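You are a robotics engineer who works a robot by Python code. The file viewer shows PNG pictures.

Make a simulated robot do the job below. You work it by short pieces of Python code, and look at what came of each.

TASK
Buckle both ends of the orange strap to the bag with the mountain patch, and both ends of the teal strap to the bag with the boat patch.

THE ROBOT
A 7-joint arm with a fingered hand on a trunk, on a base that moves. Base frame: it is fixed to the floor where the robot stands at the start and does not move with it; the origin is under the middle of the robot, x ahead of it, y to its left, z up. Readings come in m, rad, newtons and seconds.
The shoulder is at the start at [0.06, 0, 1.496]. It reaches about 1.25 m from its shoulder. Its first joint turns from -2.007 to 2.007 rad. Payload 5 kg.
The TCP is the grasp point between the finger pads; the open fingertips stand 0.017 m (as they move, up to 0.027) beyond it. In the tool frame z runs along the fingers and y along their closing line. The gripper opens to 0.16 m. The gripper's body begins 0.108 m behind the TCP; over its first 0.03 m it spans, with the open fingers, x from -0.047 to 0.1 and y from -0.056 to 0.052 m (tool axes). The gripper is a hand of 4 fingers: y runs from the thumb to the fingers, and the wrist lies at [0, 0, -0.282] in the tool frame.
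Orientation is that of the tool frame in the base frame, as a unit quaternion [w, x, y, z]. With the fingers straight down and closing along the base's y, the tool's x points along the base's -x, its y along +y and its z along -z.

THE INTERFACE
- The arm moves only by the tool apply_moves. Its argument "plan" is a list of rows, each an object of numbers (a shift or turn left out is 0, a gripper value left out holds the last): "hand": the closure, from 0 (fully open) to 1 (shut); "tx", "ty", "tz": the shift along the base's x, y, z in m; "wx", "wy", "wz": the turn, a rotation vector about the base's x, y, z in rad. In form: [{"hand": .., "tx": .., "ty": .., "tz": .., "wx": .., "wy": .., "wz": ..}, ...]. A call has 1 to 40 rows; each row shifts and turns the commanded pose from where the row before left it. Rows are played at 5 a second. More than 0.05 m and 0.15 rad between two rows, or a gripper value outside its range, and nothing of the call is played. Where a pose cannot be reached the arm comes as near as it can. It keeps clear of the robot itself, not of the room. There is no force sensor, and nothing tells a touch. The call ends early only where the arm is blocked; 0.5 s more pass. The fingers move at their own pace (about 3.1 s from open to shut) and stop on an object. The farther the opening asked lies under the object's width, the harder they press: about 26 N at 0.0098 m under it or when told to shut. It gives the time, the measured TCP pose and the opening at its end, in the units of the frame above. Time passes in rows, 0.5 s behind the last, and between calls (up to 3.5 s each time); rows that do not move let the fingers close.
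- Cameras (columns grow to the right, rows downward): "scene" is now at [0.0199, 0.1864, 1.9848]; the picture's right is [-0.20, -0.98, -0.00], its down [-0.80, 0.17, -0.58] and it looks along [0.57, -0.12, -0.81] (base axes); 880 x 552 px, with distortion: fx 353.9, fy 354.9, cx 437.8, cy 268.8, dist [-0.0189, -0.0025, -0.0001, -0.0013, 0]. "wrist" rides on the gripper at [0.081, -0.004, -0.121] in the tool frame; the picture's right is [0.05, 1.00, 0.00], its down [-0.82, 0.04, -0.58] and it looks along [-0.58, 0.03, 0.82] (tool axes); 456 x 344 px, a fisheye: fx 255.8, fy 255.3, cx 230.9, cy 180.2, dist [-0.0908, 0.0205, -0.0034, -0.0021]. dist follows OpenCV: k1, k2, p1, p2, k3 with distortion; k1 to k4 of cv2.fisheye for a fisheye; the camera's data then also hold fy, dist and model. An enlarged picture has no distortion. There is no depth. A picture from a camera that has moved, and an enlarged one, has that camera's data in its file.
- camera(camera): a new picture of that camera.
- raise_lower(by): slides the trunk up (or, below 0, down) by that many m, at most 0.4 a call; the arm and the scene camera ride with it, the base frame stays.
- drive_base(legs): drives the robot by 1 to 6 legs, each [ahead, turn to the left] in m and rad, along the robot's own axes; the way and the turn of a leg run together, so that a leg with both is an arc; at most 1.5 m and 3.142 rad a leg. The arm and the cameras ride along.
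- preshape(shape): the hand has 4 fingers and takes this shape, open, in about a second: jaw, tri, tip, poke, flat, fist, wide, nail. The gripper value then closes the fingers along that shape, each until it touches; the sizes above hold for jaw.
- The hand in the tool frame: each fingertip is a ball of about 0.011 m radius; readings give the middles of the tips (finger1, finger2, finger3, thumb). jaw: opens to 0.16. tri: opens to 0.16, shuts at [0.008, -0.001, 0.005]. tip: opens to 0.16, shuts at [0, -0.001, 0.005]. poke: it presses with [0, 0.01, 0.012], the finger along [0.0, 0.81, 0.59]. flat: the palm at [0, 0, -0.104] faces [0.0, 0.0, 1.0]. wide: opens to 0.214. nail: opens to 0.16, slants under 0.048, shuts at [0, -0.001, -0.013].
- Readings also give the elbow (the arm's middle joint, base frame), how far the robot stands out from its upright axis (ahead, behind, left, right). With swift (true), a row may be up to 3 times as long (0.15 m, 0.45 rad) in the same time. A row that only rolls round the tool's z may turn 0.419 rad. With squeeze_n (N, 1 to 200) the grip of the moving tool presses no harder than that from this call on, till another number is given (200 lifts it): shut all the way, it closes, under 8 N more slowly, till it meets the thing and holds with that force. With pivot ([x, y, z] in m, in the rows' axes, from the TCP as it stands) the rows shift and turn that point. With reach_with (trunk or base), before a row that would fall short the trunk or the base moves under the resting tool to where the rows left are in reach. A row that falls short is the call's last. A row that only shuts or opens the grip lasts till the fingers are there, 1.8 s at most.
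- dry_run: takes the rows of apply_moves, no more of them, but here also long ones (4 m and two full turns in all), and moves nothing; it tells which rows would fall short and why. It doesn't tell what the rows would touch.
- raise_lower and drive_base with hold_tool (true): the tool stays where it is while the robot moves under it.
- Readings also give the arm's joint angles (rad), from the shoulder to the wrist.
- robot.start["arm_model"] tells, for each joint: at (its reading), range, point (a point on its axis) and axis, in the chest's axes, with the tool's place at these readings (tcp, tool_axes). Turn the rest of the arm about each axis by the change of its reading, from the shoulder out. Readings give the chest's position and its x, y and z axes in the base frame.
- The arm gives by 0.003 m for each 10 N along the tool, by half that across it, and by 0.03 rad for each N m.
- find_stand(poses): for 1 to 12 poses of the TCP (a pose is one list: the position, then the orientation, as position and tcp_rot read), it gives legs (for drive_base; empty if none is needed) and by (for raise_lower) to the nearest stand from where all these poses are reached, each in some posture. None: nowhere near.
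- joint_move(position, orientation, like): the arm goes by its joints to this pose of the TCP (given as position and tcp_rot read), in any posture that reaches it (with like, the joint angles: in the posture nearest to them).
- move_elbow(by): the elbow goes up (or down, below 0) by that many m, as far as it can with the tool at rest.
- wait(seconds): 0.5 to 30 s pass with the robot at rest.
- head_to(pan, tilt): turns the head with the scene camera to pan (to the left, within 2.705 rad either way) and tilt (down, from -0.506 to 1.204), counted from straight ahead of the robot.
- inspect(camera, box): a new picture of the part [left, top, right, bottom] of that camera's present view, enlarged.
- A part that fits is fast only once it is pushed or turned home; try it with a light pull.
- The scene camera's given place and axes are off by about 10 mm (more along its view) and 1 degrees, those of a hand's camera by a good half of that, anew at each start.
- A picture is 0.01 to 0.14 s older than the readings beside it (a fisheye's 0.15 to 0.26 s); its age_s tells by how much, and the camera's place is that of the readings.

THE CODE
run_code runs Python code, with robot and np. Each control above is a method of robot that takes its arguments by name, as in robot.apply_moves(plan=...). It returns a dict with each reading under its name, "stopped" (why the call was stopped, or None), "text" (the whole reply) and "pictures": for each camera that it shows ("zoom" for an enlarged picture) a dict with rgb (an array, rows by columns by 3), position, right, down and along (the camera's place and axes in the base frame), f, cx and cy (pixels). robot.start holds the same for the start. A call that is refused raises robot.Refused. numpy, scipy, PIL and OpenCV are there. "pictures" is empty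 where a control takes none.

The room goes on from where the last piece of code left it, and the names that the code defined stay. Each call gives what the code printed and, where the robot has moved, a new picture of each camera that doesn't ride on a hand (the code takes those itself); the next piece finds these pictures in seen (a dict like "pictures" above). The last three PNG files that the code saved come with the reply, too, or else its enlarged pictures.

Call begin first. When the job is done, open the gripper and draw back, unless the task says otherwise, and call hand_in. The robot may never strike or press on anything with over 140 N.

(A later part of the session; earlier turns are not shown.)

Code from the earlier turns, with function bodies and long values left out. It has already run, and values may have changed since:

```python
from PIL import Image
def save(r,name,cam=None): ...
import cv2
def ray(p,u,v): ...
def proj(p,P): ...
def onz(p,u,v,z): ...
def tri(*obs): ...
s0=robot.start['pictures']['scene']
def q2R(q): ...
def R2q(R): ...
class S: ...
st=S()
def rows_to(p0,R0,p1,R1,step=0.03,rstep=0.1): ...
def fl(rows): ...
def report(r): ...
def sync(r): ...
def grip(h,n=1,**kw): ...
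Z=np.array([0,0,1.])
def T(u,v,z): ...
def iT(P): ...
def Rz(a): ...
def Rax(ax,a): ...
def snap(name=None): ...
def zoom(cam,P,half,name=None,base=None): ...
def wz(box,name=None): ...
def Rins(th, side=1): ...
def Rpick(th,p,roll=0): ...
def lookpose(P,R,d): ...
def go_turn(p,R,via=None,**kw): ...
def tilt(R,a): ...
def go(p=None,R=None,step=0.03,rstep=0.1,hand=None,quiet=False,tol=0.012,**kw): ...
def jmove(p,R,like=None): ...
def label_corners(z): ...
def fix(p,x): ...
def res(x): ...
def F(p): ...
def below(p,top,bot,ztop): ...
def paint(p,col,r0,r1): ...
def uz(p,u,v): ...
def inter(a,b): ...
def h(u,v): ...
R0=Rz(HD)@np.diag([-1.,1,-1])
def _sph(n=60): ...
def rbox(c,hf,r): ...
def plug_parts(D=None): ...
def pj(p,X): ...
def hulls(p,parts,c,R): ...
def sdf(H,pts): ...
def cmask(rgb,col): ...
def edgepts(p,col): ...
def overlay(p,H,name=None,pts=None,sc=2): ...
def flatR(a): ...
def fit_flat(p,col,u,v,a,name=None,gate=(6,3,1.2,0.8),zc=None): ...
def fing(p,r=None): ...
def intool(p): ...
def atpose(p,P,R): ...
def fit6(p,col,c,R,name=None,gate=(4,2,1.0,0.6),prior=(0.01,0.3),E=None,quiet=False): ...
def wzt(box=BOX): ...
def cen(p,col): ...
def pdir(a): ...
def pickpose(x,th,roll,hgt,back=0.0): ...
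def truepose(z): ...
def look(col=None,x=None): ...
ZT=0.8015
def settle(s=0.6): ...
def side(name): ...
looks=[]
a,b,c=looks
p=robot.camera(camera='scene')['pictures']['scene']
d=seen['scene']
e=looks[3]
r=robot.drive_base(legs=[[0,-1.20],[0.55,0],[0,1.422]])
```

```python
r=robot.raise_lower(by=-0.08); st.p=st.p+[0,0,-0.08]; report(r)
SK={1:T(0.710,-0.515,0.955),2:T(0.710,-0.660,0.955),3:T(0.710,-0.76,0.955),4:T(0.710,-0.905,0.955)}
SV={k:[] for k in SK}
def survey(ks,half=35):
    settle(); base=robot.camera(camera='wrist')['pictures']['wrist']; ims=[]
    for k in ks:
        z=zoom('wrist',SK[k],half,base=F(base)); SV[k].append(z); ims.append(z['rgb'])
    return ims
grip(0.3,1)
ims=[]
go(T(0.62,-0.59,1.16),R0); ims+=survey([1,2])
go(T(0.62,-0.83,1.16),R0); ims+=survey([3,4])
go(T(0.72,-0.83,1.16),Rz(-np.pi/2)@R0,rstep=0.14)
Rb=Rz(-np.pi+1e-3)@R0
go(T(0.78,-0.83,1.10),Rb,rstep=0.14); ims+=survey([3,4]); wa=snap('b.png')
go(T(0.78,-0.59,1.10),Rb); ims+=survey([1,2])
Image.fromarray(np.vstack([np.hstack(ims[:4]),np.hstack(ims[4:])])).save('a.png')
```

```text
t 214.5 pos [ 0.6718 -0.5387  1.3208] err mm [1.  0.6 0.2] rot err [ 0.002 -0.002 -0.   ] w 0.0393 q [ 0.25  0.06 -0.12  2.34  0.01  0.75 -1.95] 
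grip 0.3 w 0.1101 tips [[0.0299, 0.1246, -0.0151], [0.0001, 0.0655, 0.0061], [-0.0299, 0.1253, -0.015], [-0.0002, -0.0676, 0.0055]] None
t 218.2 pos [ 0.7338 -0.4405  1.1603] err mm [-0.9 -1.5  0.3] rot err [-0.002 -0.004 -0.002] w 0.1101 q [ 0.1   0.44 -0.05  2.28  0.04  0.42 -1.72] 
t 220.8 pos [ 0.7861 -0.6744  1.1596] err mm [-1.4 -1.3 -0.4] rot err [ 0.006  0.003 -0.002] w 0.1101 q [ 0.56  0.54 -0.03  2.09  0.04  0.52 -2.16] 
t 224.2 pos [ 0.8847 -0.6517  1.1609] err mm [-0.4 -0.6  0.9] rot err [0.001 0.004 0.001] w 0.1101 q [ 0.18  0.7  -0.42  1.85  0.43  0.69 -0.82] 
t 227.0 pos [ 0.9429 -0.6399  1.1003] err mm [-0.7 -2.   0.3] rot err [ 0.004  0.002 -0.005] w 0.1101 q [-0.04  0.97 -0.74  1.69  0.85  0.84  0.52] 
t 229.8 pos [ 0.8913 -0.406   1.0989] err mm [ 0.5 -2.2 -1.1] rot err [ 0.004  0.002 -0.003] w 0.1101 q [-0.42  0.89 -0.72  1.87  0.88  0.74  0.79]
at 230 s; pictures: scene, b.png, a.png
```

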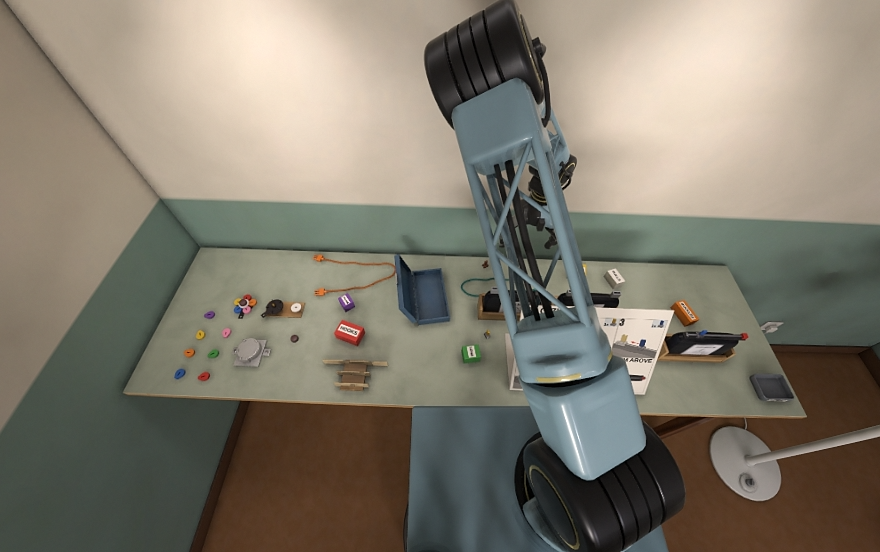

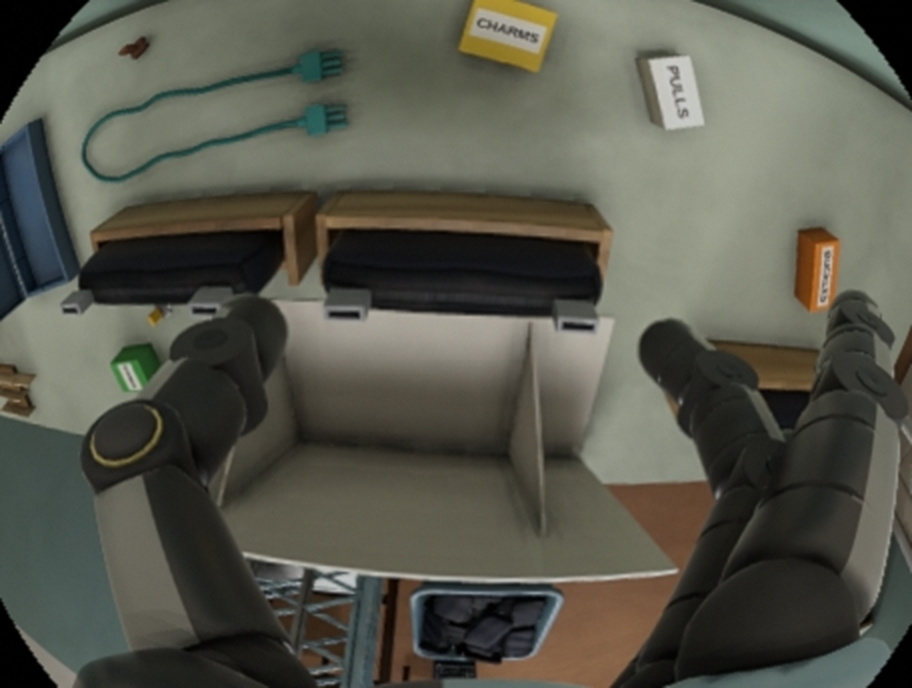

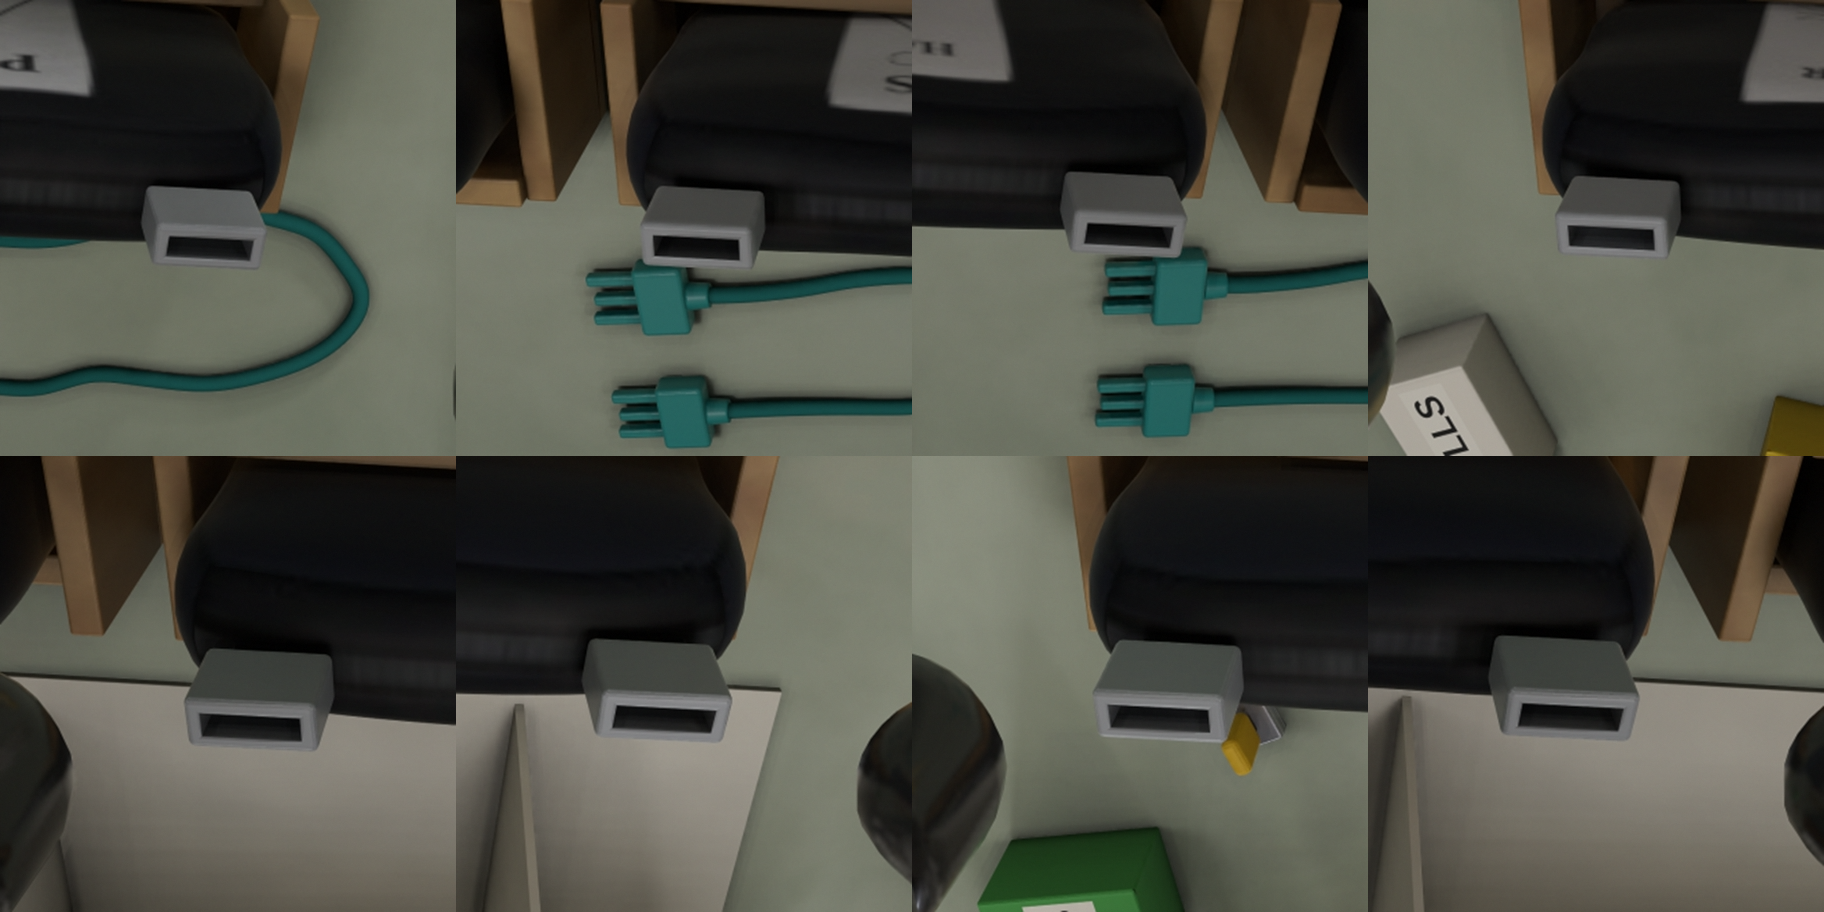

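```python
from scipy.ndimage import map_coordinates
def refine_quad(g,q,rng=3.5):
    lines=[]
    for i in range(4):
        A,B=q[i],q[(i+1)%4]; d=(B-A)/np.linalg.norm(B-A); n=np.array([-d[1],d[0]]); pts=[]
        for t in np.linspace(0.2,0.8,20):
            s=np.linspace(-rng,rng,29); P=A+t*(B-A)+s[:,None]*n
            pr=map_coordinates(g,[P[:,1],P[:,0]],order=1); gr=np.abs(np.gradient(pr))**3
            pts.append(A+t*(B-A)+n*(gr*s).sum()/gr.sum())
        vx,vy,x0,y0=cv2.fitLine(np.array(pts,np.float32),cv2.DIST_HUBER,0,.01,.01).ravel()
        lines.append(np.array([vy,-vx,-(vy*x0-vx*y0)]))
    out=[]
    for i in range(4):
        x=np.cross(lines[i-1],lines[i]); out.append(x[:2]/x[2])
    return np.array(out)
def hole(z,P):
    g=cv2.GaussianBlur(z['rgb'].mean(2).astype(np.float32),(0,0),0.6); c0=pj(F(z),np.array([P]))[0]; best=None
    for th in (70,60,80,50,90):
        cs,hh=cv2.findContours((g>th).astype(np.uint8),cv2.RETR_CCOMP,cv2.CHAIN_APPROX_NONE)
        for c,k in zip(cs,hh[0]):
            if k[3]<0 or not 800<cv2.contourArea(c)<9000 or np.linalg.norm(c[:,0].mean(0)-c0)>60: continue
            q=cv2.approxPolyDP(cv2.convexHull(c),4,True)[:,0].astype(float)
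            if len(q)==4 and cv2.contourArea(c)>0.93*cv2.contourArea(q.astype(np.float32)): best=q
        if best is not None: break
    if best is None: return None
    q=refine_quad(g,best); W=np.array([iT(onz(F(z),u,v,P[2])) for u,v in q]); W-=W.mean(0)
    return q[np.argsort(np.arctan2(W[:,1],W[:,0]))]
SA={}
for k in SK:
    qs=[(z,hole(z,SK[k])) for z in SV[k]]; qs=[x for x in qs if x[1] is not None]
    if len(qs)<2: print(k,'missing',len(qs)); continue
    X=[tri(*[(F(z),*q[i]) for z,q in qs]) for i in range(4)]; Xs=np.array([x[0] for x in X]); SK[k]=Xs.mean(0)
    W=np.array([iT(x) for x in Xs]); d=(W[2]+W[3]-W[0]-W[1])/2; SA[k]=np.arctan2(-d[0],d[1])
    print(k,iT(SK[k]),'len',np.linalg.norm(d),'wid',np.linalg.norm((W[1]+W[2]-W[0]-W[3])/2),'yaw',np.degrees(SA[k]),'err',X[0][1],W[:,2])
z=SV[3][0]
b=iT(onz(F(z),1178-912,288,ZT+.012)); tB=fit_flat(F(z),'t',b[0],b[1],-np.pi/2,'a.png')
b=iT(onz(F(z),1168-912,402,ZT+.012)); tA=fit_flat(F(z),'t',b[0],b[1],-np.pi/2)
print('card top',[iT(onz(F(wa),x/2,y/2,1.06)) for x,y in [(677,573),(450,580)]])
print('charms',[iT(onz(F(wa),x/2,y/2,0.835)) for x,y in [(459,48),(540,70),(558,15)]],'pulls',[iT(onz(F(wa),x/2,y/2,0.835)) for x,y in [(665,130),(705,126),(645,58)]],'brown',iT(onz(F(wa),67,24,0.81)))
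```

```text
1 [ 0.7085 -0.5167  0.9613] len 0.020199961590123914 wid 0.0054596225218143096 yaw 0.04221096359869769 err [0.001, 0.001] [0.9612 0.9613 0.9614 0.9614]
2 [ 0.7085 -0.6584  0.961 ] len 0.02027648987741279 wid 0.0054923607840636195 yaw 0.10951624855882694 err [0.0014, 0.0014] [0.9609 0.9611 0.961  0.961 ]
3 [ 0.7061 -0.7612  0.9595] len 0.020310232776042034 wid 0.005506896139222166 yaw 0.09017204197061851 err [0.0003, 0.0003] [0.9594 0.9595 0.9596 0.9595]
4 [ 0.7066 -0.9036  0.9591] len 0.02034664777909619 wid 0.005517042728843407 yaw 0.1396736628921048 err [0.0004, 0.0004] [0.959  0.9591 0.9592 0.9591]
plug at [ 0.8078 -0.7045] angle -84.6 n 369 rms 0.29 mean 0.02
plug at [ 0.8574 -0.6994] angle -84.5 n 325 rms 0.26 mean 0.02
card top [array([ 0.5794, -0.9887,  1.06  ]), array([ 0.5807, -0.8333,  1.06  ])]
charms [array([ 0.8673, -0.8191,  0.835 ]), array([ 0.8549, -0.8795,  0.835 ]), array([ 0.9034, -0.8894,  0.835 ])] pulls [array([ 0.8232, -0.9847,  0.835 ]), array([ 0.8352, -1.0205,  0.835 ]), array([ 0.8809, -0.9601,  0.835 ])] brown [ 0.9068 -0.5132  0.81  ]
at 230 s; pictures: a.png
```

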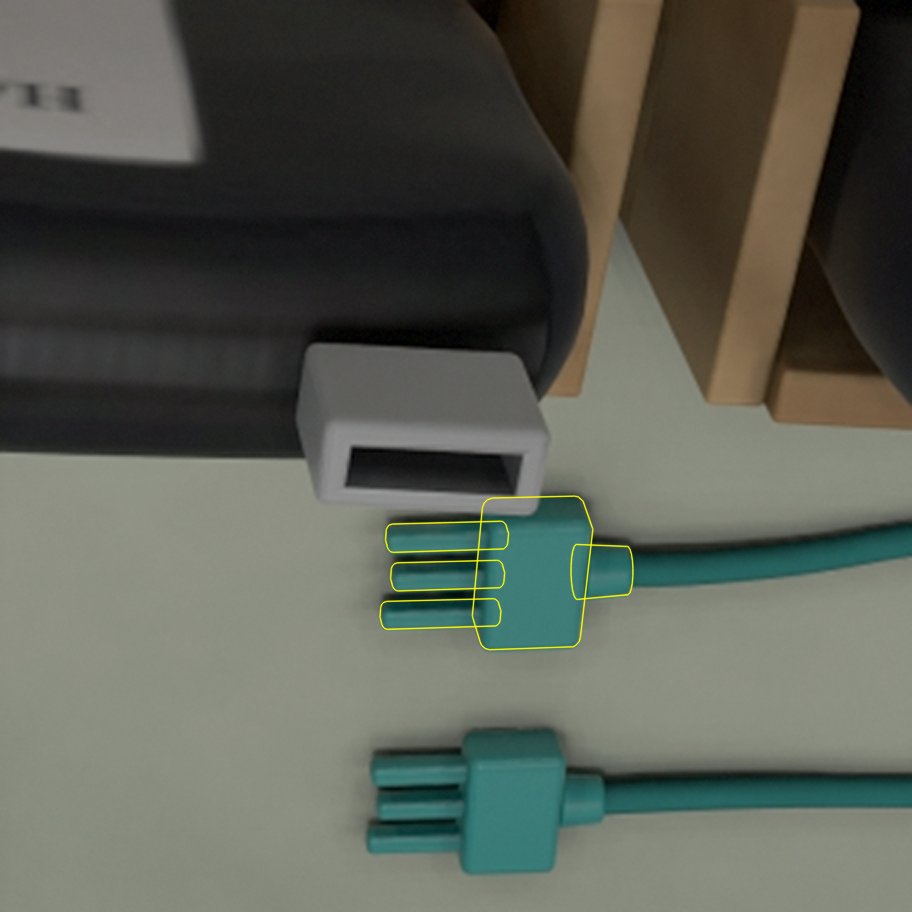

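```python
def fit_auto(p,col,x,name=None,span=0.008,aspan=0.3):
    parts=plug_parts(); E=edgepts(p,col); zc=ZT+0.006
    c0=pj(p,np.array([T(x[0],x[1],zc)]))[0]; pxmm=p['f']/np.linalg.norm(T(x[0],x[1],ZT)-p['position'])/1000
    E=E[np.linalg.norm(E-c0,axis=1)<(32+span*1000)*pxmm]; E=E[::max(1,len(E)//150)]
    best=(-1,None)
    for a in x[2]+np.arange(-aspan,aspan+1e-6,0.075):
        H=hulls(p,parts,T(x[0],x[1],zc),flatR(a))
        g=np.arange(-span,span+1e-6,0.002); D=np.array([(du,dv) for du in g for dv in g])
        off=pj(p,np.array([T(x[0]+d[0],x[1]+d[1],zc) for d in D]))-c0
        s=np.exp(-(sdf(H,(E[None]-off[:,None]).reshape(-1,2))/pxmm/0.8)**2).reshape(len(D),-1).sum(1)
        k=s.argmax()
        if s[k]>best[0]: best=(s[k],(x[0]+D[k,0],x[1]+D[k,1],a))
    return fit_flat(p,col,*best[1],name=name,gate=(1.8,1.2,0.8))
ZT=0.7995
def vert(x,cam_on_prongs=True): return Rpick(np.pi/2,pdir(x[2])*(1 if cam_on_prongs else -1))
go(T(0.80,-0.68,1.10))
robot.preshape(shape='jaw'); grip(0.79,3)
R=vert(tA,False)
go(T(0.82,-0.69,1.06),R,rstep=0.14)
go(T(tA[0],tA[1],1.0),R)
go(T(tA[0],tA[1]+0.01,0.89),R,step=0.02); settle()
z=zoom('wrist',T(tA[0]-0.02,tA[1],ZT),80)
tA=fit_auto(F(z),'t',tA,'a.png'); tB=fit_auto(F(z),'t',tB)
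wa=snap('b.png')
```

```text
t 231.8 pos [ 0.9308 -0.4881  1.0992] err mm [ 0.7 -0.9 -0.8] rot err [ 0.006  0.003 -0.003] w 0.1101 q [-0.27  0.94 -0.73  1.77  0.86  0.79  0.7 ] 
grip 0.79 w 0.0337 tips [[0.0306, 0.027, 0.0062], [-0.0002, 0.0262, 0.0059], [-0.03, 0.027, 0.0057], [0.0, -0.0292, 0.0048]] None
t 238.8 pos [ 0.9513 -0.4919  1.0601] err mm [-0.5  0.6  0.1] rot err [-0.006 -0.001  0.001] w 0.0337 q [ 0.    0.9  -0.34  1.7   0.46  0.62 -0.68] 
t 239.8 pos [ 0.9905 -0.4944  1.0008] err mm [ 0.2 -0.9  0.8] rot err [-0.006  0.005 -0.001] w 0.0337 q [ 0.04  1.04 -0.32  1.55  0.46  0.63 -0.65] 
t 241.5 pos [ 0.9873 -0.4829  0.8908] err mm [-0.8  0.8  0.8] rot err [-0.006  0.002 -0.001] w 0.0337 q [ 0.06  1.21 -0.26  1.48  0.5   0.52 -0.66] 
plug at [ 0.8567 -0.6991] angle -84.3 n 425 rms 0.29 mean -0.11
plug at [ 0.8079 -0.7042] angle -84.1 n 306 rms 0.34 mean -0.15
at 242 s; pictures: scene, a.png, b.png
```

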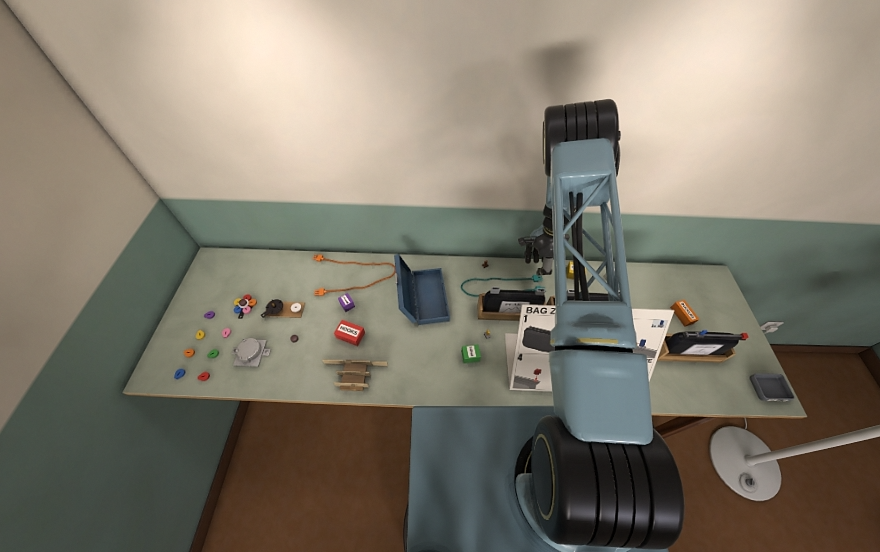

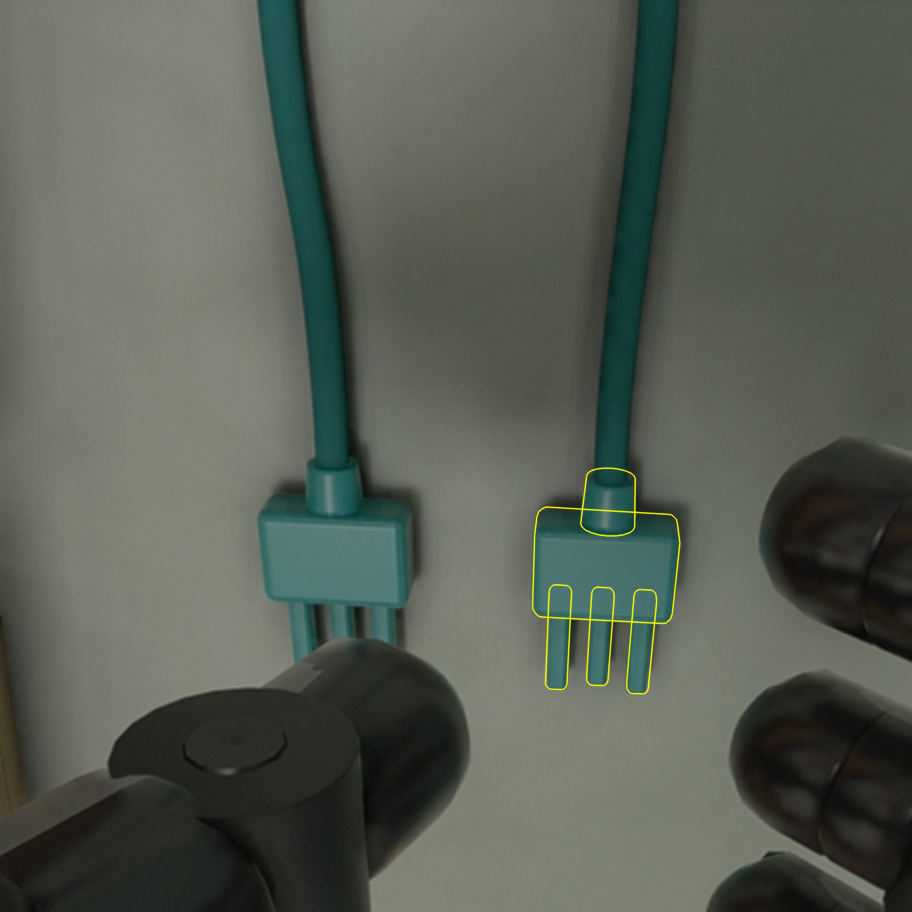

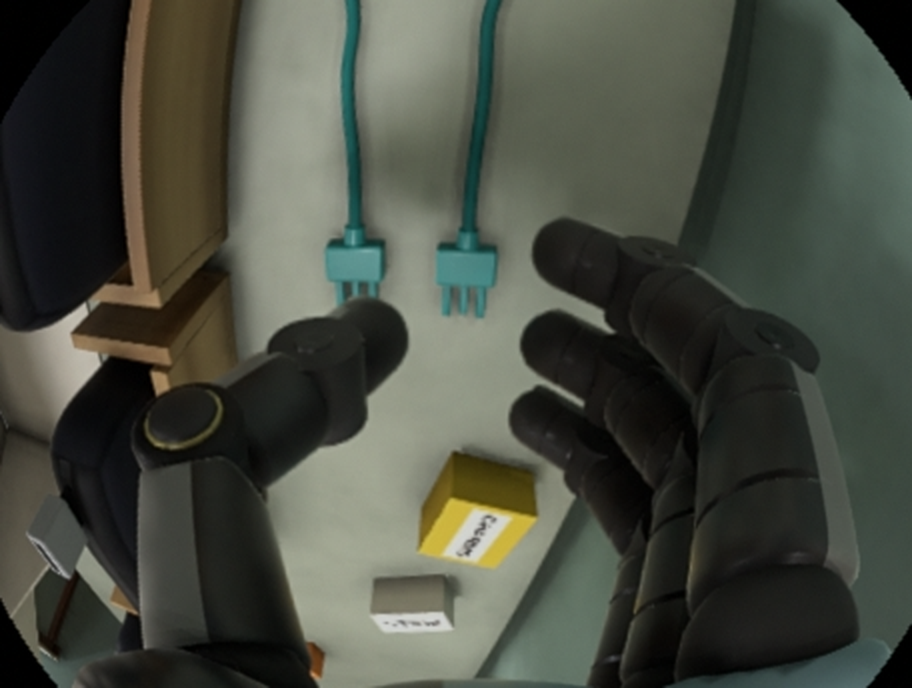

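```python
R=vert(tA,False); pd=pdir(tA[2]); c=T(tA[0],tA[1],0)+0.0028*R[:,1]
go(c-0.022*pd+0.835*Z,R,step=0.015)
go(c-0.022*pd+0.8225*Z,R,step=0.004); settle(); z0=look()
go(c+0.002*pd+0.8225*Z,R,step=0.004); settle(); z1=look()
go(c+0.002*pd-0.001*R[:,1]+0.8185*Z,R,step=0.002); settle(); z2=look()
Image.fromarray(np.hstack([z0['rgb'],z1['rgb'],z2['rgb']])).save('b.png')
```

```text
t 243.3 pos [ 0.9851 -0.4713  0.8356] err mm [-0.2  0.3  0.6] rot err [-0.006  0.002 -0.005] w 0.0337 q [ 0.06  1.31 -0.25  1.41  0.52  0.49 -0.66] 
t 244.4 pos [ 0.9853 -0.4742  0.8237] err mm [-0.  -2.6  1.2] rot err [-0.005  0.004 -0.005] w 0.0337 q [ 0.06  1.33 -0.24  1.4   0.52  0.48 -0.65] 
  pinch by cam [ 0.8538 -0.677   0.8188] cmd [ 0.8563 -0.6771  0.8175] rot [-0.006 -0.001 -0.002]
t 246.4 pos [ 0.9917 -0.4957  0.8236] err mm [-1.2 -1.3  1.1] rot err [-0.005  0.004 -0.005] w 0.0337 q [ 0.1   1.34 -0.24  1.37  0.5   0.5  -0.67] 
  pinch by cam [ 0.8575 -0.7008  0.819 ] cmd [ 0.8587 -0.7009  0.8175] rot [-0.004  0.002 -0.003]
t 248.0 pos [ 0.9915 -0.4957  0.8187] err mm [-0.4 -1.   0.2] rot err [-0.005  0.004 -0.005] w 0.0337 q [ 0.1   1.34 -0.24  1.37  0.5   0.49 -0.67] 
  pinch by cam [ 0.8557 -0.701   0.8146] cmd [ 0.8577 -0.701   0.8135] rot [-0.005  0.    -0.002]
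at 249 s; pictures: scene, b.png
```

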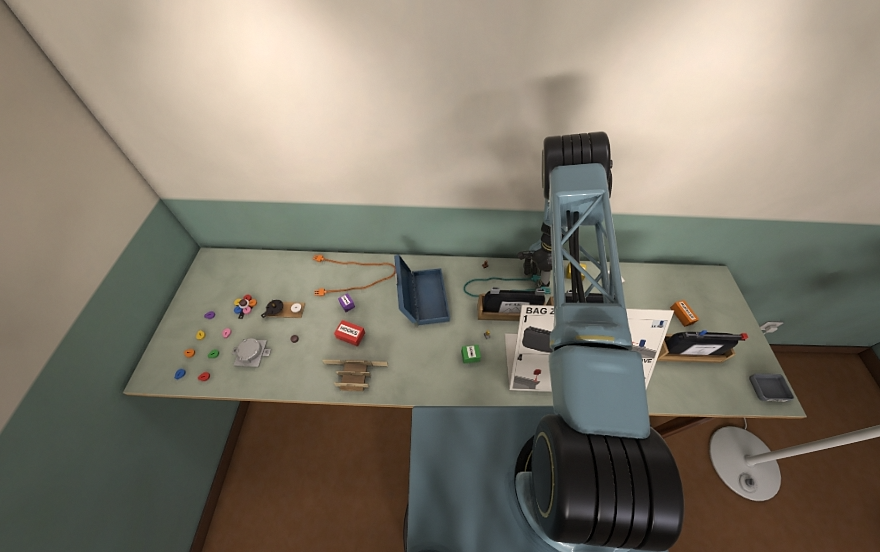

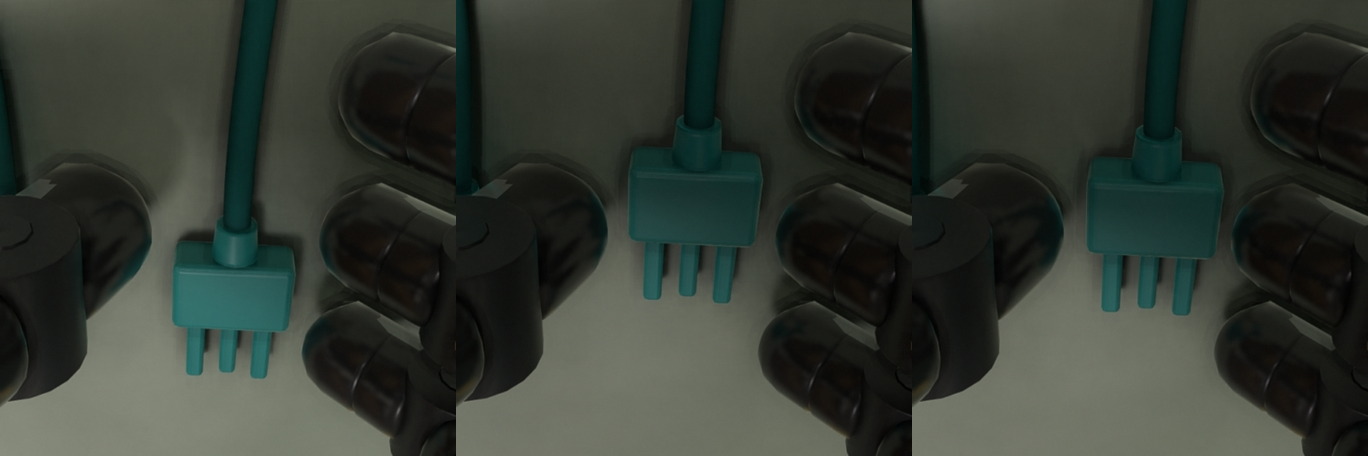

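```python
go(st.p+[0,0,-0.001]); settle(); z0=look()
grip(0.91,2,squeeze_n=12); z1=look()
go(st.p+[0,0,0.012],step=0.004); settle(); z2=look(); print(st.last['fingertips'])
Image.fromarray(np.hstack([z0['rgb'],z1['rgb'],z2['rgb']])).save('b.png')
```

```text
t 249.1 pos [ 0.9918 -0.4957  0.8185] err mm [-0.1 -1.   1. ] rot err [-0.005  0.004 -0.005] w 0.0337 q [ 0.1   1.34 -0.24  1.37  0.5   0.49 -0.67] 
  pinch by cam [ 0.8559 -0.701   0.814 ] cmd [ 0.8577 -0.701   0.8125] rot [-0.004  0.    -0.002]
grip 0.91 w 0.0233 tips [[0.0298, 0.0197, 0.0064], [-0.0002, 0.0228, 0.0053], [-0.0298, 0.0183, 0.0059], [0.0003, -0.0264, 0.0045]] None
  pinch by cam [ 0.8563 -0.7012  0.8136] cmd [ 0.8577 -0.701   0.8125] rot [-0.004  0.002 -0.004]
t 251.6 pos [ 0.9919 -0.4952  0.8295] err mm [-0.  -0.5  0. ] rot err [-0.006 -0.001 -0.005] w 0.0201 q [ 0.09  1.32 -0.25  1.39  0.52  0.5  -0.68] 
  pinch by cam [ 0.8572 -0.7003  0.8244] cmd [ 0.8577 -0.701   0.8245] rot [-0.006  0.    -0.004]
[[0.03, 0.014, 0.0053], [0.0001, 0.0236, 0.0071], [-0.0303, 0.013, 0.0049], [0.0, -0.0215, 0.0035]]
at 252 s; pictures: scene, b.png
```

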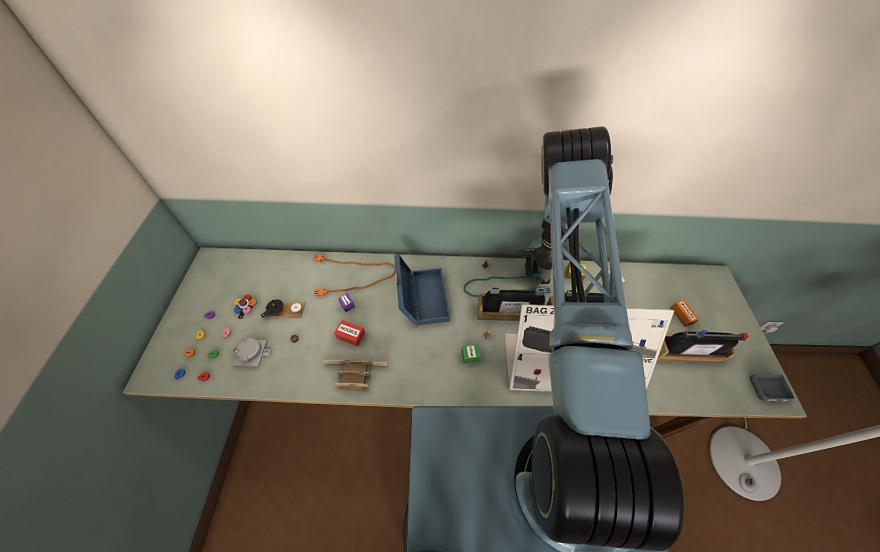

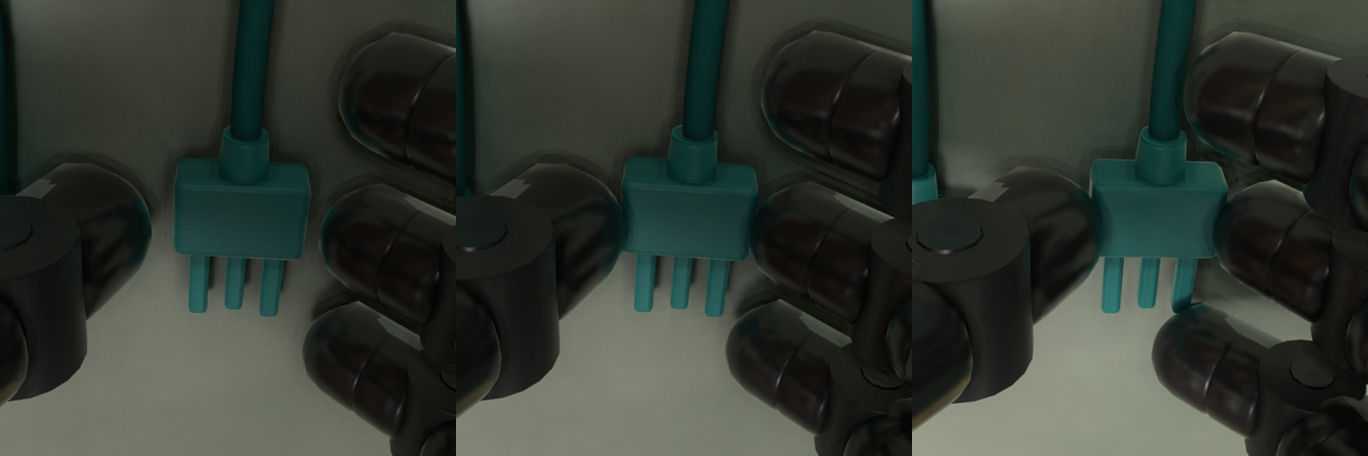

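```python
def ahead(r=None):
    r=r or st.last; x,y,hd=r['robot x, y, heading']; d=np.array([np.cos(hd),np.sin(hd),0]); 
    return r['stands out'][0]-(np.array(r['position'])-[x,y,0])@d
print('stands out past the TCP',ahead())
```

```text
stands out past the TCP 0.07227587907010513
at 252 s; pictures: none, as the robot has not moved
```

```python
tgt=np.array([0.891,-0.765,np.radians(-81)])
R=vert(tgt,False)
go(T(tgt[0],tgt[1],0.8295),R,step=0.008); print(ahead())
go(T(tgt[0],tgt[1],0.819),R,step=0.004); settle(); z0=look()
grip(0.78,2); settle(); z1=look()
go(T(0.875,-0.75,0.90),R,step=0.02); settle()
z=zoom('wrist',T(0.85,-0.74,ZT),90)
tA=fit_auto(F(z),'t',tgt,'a.png'); tB=fit_auto(F(z),'t',tB,span=0.014)
wa=snap('c.png')
Image.fromarray(np.hstack([z0['rgb'],z1['rgb']])).save('b.png')
```

```text
t 254.3 pos [ 1.037  -0.5509  0.8316] err mm [-0.6 -0.9  2.1] rot err [ 0.004  0.002 -0.009] w 0.0185 q [ 0.18  1.38 -0.26  1.21  0.46  0.61 -0.74] 
0.07259236630168886
t 255.4 pos [ 1.0384 -0.5518  0.8207] err mm [ 0.8 -1.8  1.7] rot err [ 0.002 -0.001 -0.009] w 0.0178 q [ 0.17  1.4  -0.28  1.2   0.49  0.61 -0.75] 
  pinch by cam [ 0.8896 -0.7661  0.8143] cmd [ 0.89   -0.7652  0.814 ] rot [ 0.002 -0.001 -0.009]
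grip 0.78 w 0.035 tips [[0.0301, 0.0285, 0.0059], [0.0004, 0.029, 0.0061], [-0.0305, 0.0282, 0.0047], [0.0002, -0.0315, 0.0055]] None
  pinch by cam [ 0.8895 -0.7661  0.8141] cmd [ 0.89   -0.7652  0.814 ] rot [ 0.002 -0.001 -0.009]
t 259.6 pos [ 1.0188 -0.5398  0.9003] err mm [ 0.1 -0.9  0.3] rot err [ 0.002 -0.001 -0.009] w 0.0351 q [ 0.14  1.23 -0.27  1.38  0.47  0.6  -0.75] 
plug at [ 0.8901 -0.7642] angle -81.7 n 299 rms 0.27 mean -0.15
plug at [ 0.8116 -0.7084] angle -96.6 n 78 rms 0.4 mean 0.06
at 260 s; pictures: scene, a.png, c.png, b.png
```

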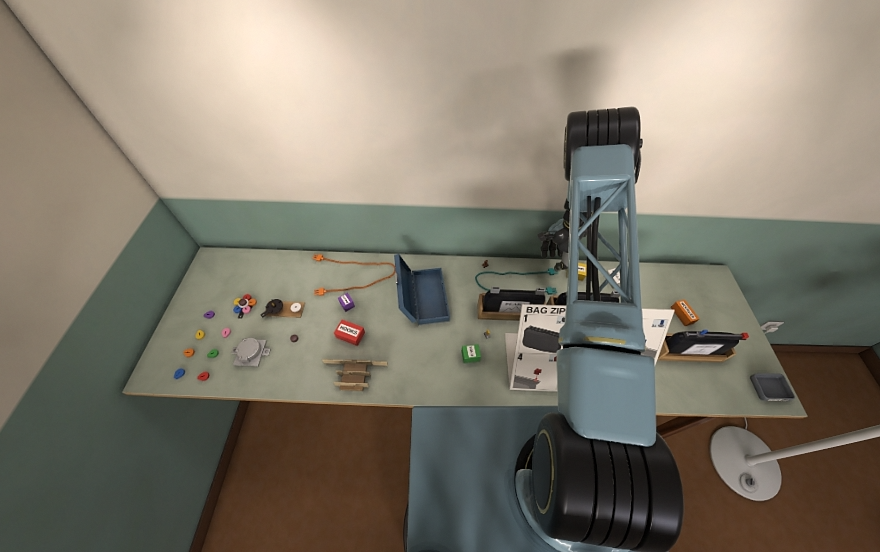

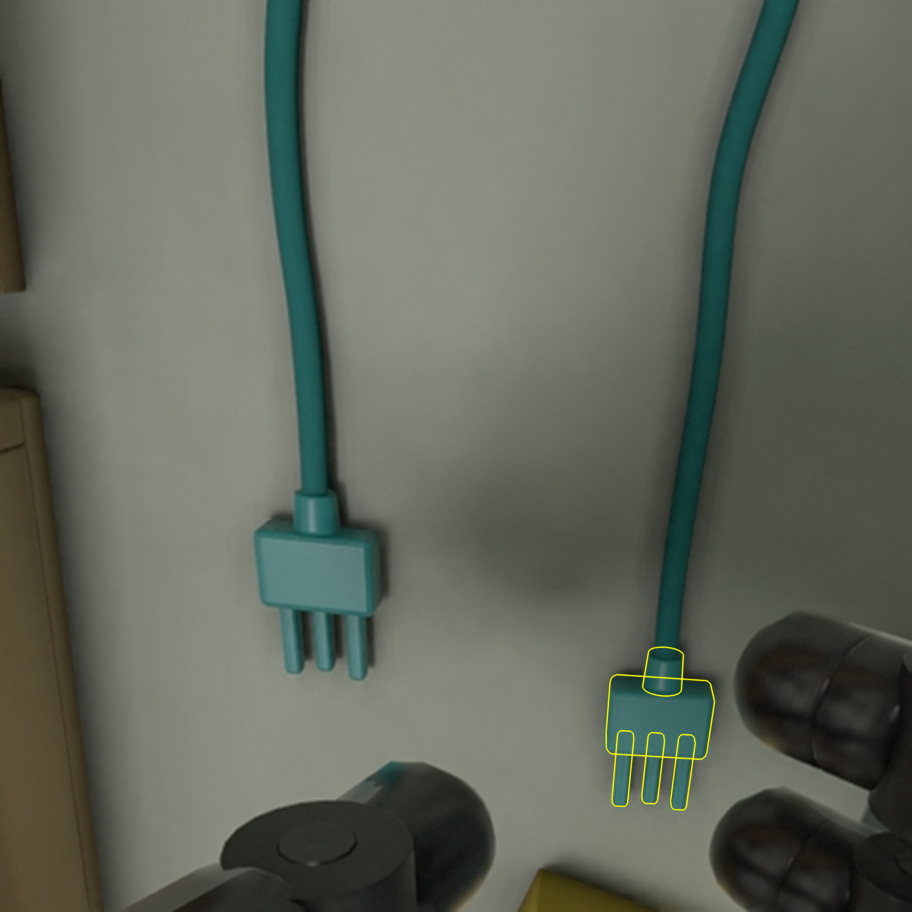

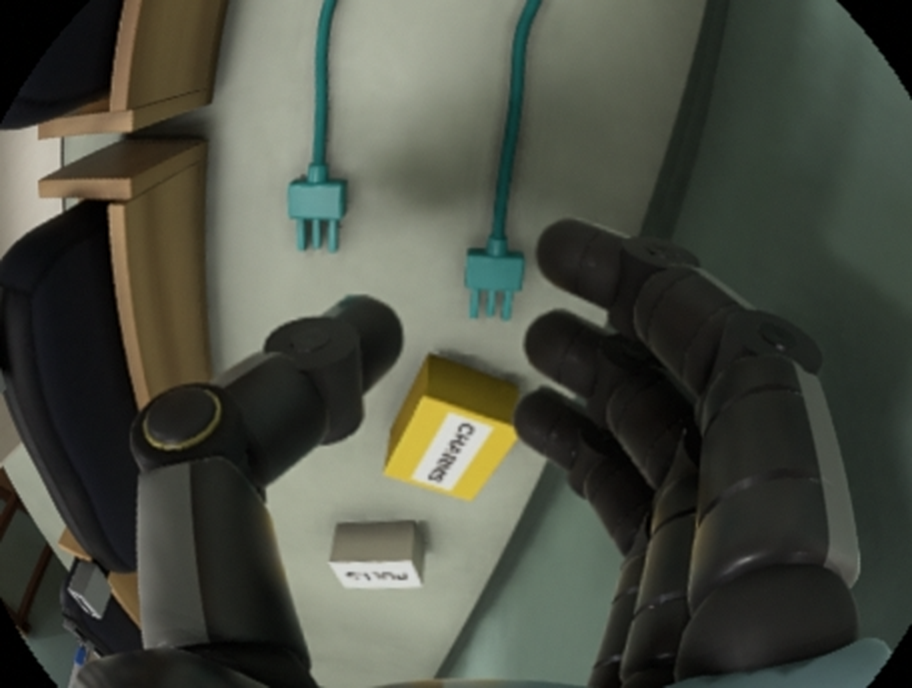

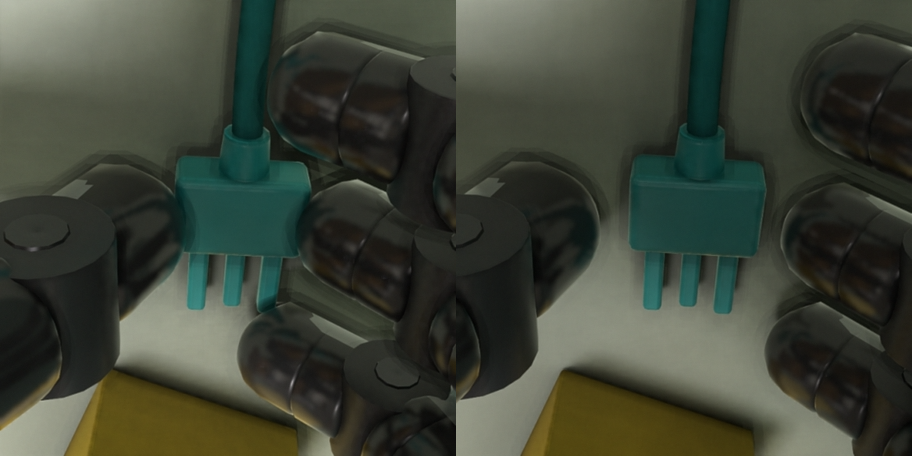

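```python
b=iT(onz(F(z),*h(318,580),ZT+.012)); tB=fit_auto(F(z),'t',[b[0],b[1],-1.5])
print('cradle foot',[iT(onz(F(wa),x/2,y/2,ZT)) for x,y in [(207,142),(209,300),(213,103)]])
print('end wall top',below(F(wa),(207/2,142/2),(130/2,178/2),ZT),'side wall top',below(F(wa),(205/2,165/2),(122/2,204/2),ZT))
q=intool(wa)
def onx(u,v,x):
    o,d=ray(q,u/2,v/2); return o+d*(x-o[0])/d[0]
print('thumb knuckle',onx(181,418,0.016),onx(135,440,0.0),'thumb dip',onx(312,343,0.014))
for a in (-81.7,-72):
    R=Rpick(np.pi/2,pdir(np.radians(a)))
    print(a,[iT(T(tA[0],tA[1],0.819)+R@np.array(t)) for t in [(-0.03,0.125,-0.015),(-0.03,0.108,-0.003),(-0.03,0.094,0.005),(0.03,0.125,-0.015)]])
```

```text
plug at [ 0.8038 -0.7441] angle -84.4 n 324 rms 0.37 mean -0.17
cradle foot [array([ 0.7408, -0.7227,  0.7995]), array([ 0.7431, -0.812 ,  0.7995]), array([ 0.7422, -0.7025,  0.7995])]
end wall top [ 0.8807 -0.5405  0.8663] side wall top [ 0.881  -0.5501  0.8699]
thumb knuckle [ 0.016  -0.0616 -0.0509] [ 0.     -0.0857 -0.0449] thumb dip [ 0.014  -0.0398 -0.0177]
-81.7 [array([ 0.7621, -0.7525,  0.834 ]), array([ 0.7789, -0.7501,  0.822 ]), array([ 0.7927, -0.7481,  0.814 ]), array([ 0.7707, -0.8119,  0.834 ])]
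-72 [array([ 0.7619, -0.7743,  0.834 ]), array([ 0.7781, -0.769 ,  0.822 ]), array([ 0.7914, -0.7647,  0.814 ]), array([ 0.7805, -0.8313,  0.834 ])]
at 260 s; pictures: none, as the robot has not moved
```

```python
go(T(0.85,-0.75,1.02)); go(T(0.80,-0.75,1.06))
robot.preshape(shape='tip'); grip(0.79,3)
go(None,Rb,rstep=0.14)
R=vert(tA,True); go(T(0.86,tA[1],1.05),R,rstep=0.14); print(ahead(),st.last['stands out'])
go(T(0.885,tA[1],1.02),R); settle(); print(ahead())
wa=snap('b.png')
```

```text
t 261.6 pos [ 0.9916 -0.5459  1.0211] err mm [-2.7 -1.5  1.1] rot err [ 0.002 -0.001 -0.009] w 0.0351 q [ 0.12  1.   -0.31  1.56  0.44  0.65 -0.77] 
t 262.6 pos [ 0.9426 -0.5581  1.0609] err mm [-2.9 -2.7  0.9] rot err [ 0.003 -0.002 -0.009] w 0.0351 q [ 0.12  0.88 -0.31  1.72  0.43  0.6  -0.8 ] 
grip 0.79 w 0.0334 tips [[0.0297, 0.1234, -0.0155], [0.0004, 0.026, 0.0056], [-0.0307, 0.1242, -0.0144], [-0.0001, -0.0305, 0.0042]] None
t 269.8 pos [ 0.9447 -0.556   1.0613] err mm [-0.8 -0.6  1.3] rot err [ 0.002 -0.002 -0.009] w 0.0337 q [-0.14  1.   -0.69  1.72  0.89  0.77  0.6 ] 
t 272.4 pos [ 1.0073 -0.5578  1.0512] err mm [ 0.2 -1.7  1.2] rot err [ 0.003  0.005 -0.006] w 0.0337 q [-0.22  1.21 -0.92  1.51  1.09  1.    2.01] 
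0.08407547490168954 [0.854, 0.31, 0.35, 0.358]
t 273.3 pos [ 1.0307 -0.552   1.0224] err mm [-0.8 -1.4  2.4] rot err [ 0.006  0.005 -0.004] w 0.0337 q [-0.19  1.28 -0.91  1.42  1.11  1.01  2.04] 
0.08209234925820896
at 274 s; pictures: scene, b.png
```

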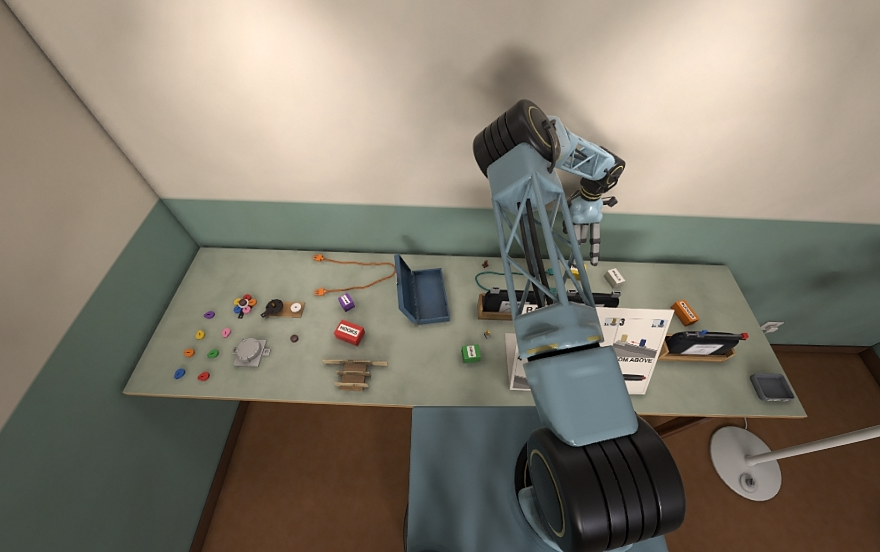

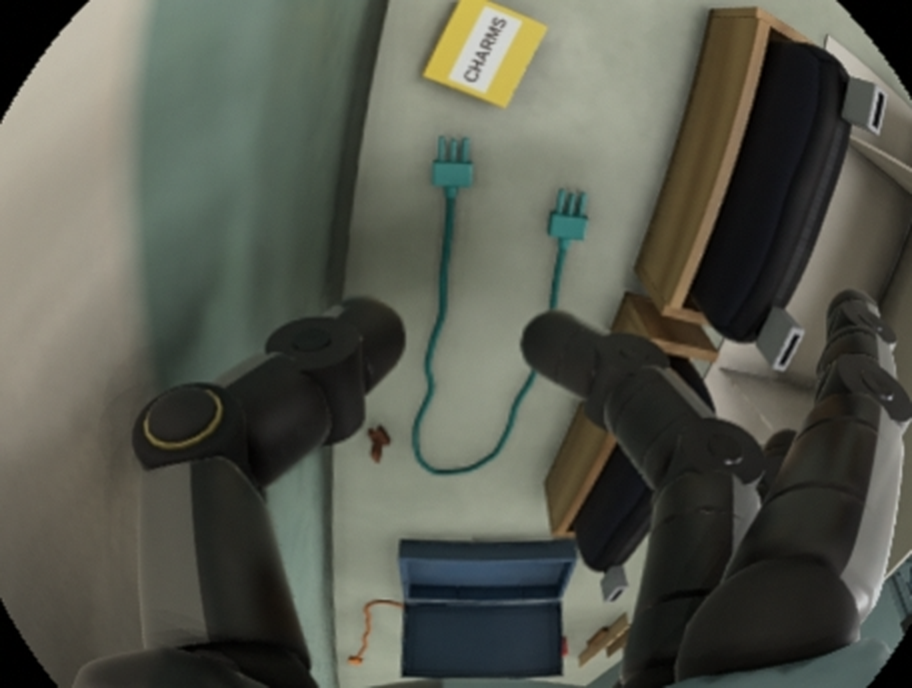

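```python
for row in (60,90,120):
    g=cv2.GaussianBlur(wa['rgb'][:,:,0].astype(float),(0,0),0.8)[row,50:100]; k=50+np.argmin(np.gradient(g)); print(iT(onz(F(wa),k,row,1.0425)))
go(T(0.887,tA[1],0.93),R,step=0.02); go(T(0.887,tA[1],0.87),R,step=0.012); settle(); print(ahead())
z=zoom('wrist',T(tA[0],tA[1],ZT),70); tA=fit_auto(F(z),'t',tA,'a.png')
wa=snap('b.png')
```

```text
[ 0.9713 -0.8293  1.0425]
[ 0.9709 -0.8143  1.0425]
[ 0.9731 -0.7984  1.0425]
t 275.3 pos [ 1.0335 -0.5525  0.9303] err mm [ 0.  -2.4  0.3] rot err [ 0.006  0.005 -0.004] w 0.0337 q [-0.15  1.41 -0.85  1.34  1.18  0.94  2.04] 
t 276.7 pos [ 1.0344 -0.5515  0.8708] err mm [ 0.9 -1.4  0.8] rot err [ 0.006  0.005 -0.004] w 0.0337 q [-0.12  1.49 -0.8   1.27  1.19  0.89  2.05] 
0.08199167300604027
plug at [ 0.8921 -0.7642] angle -81.7 n 627 rms 0.3 mean -0.1
at 277 s; pictures: scene, a.png, b.png
```

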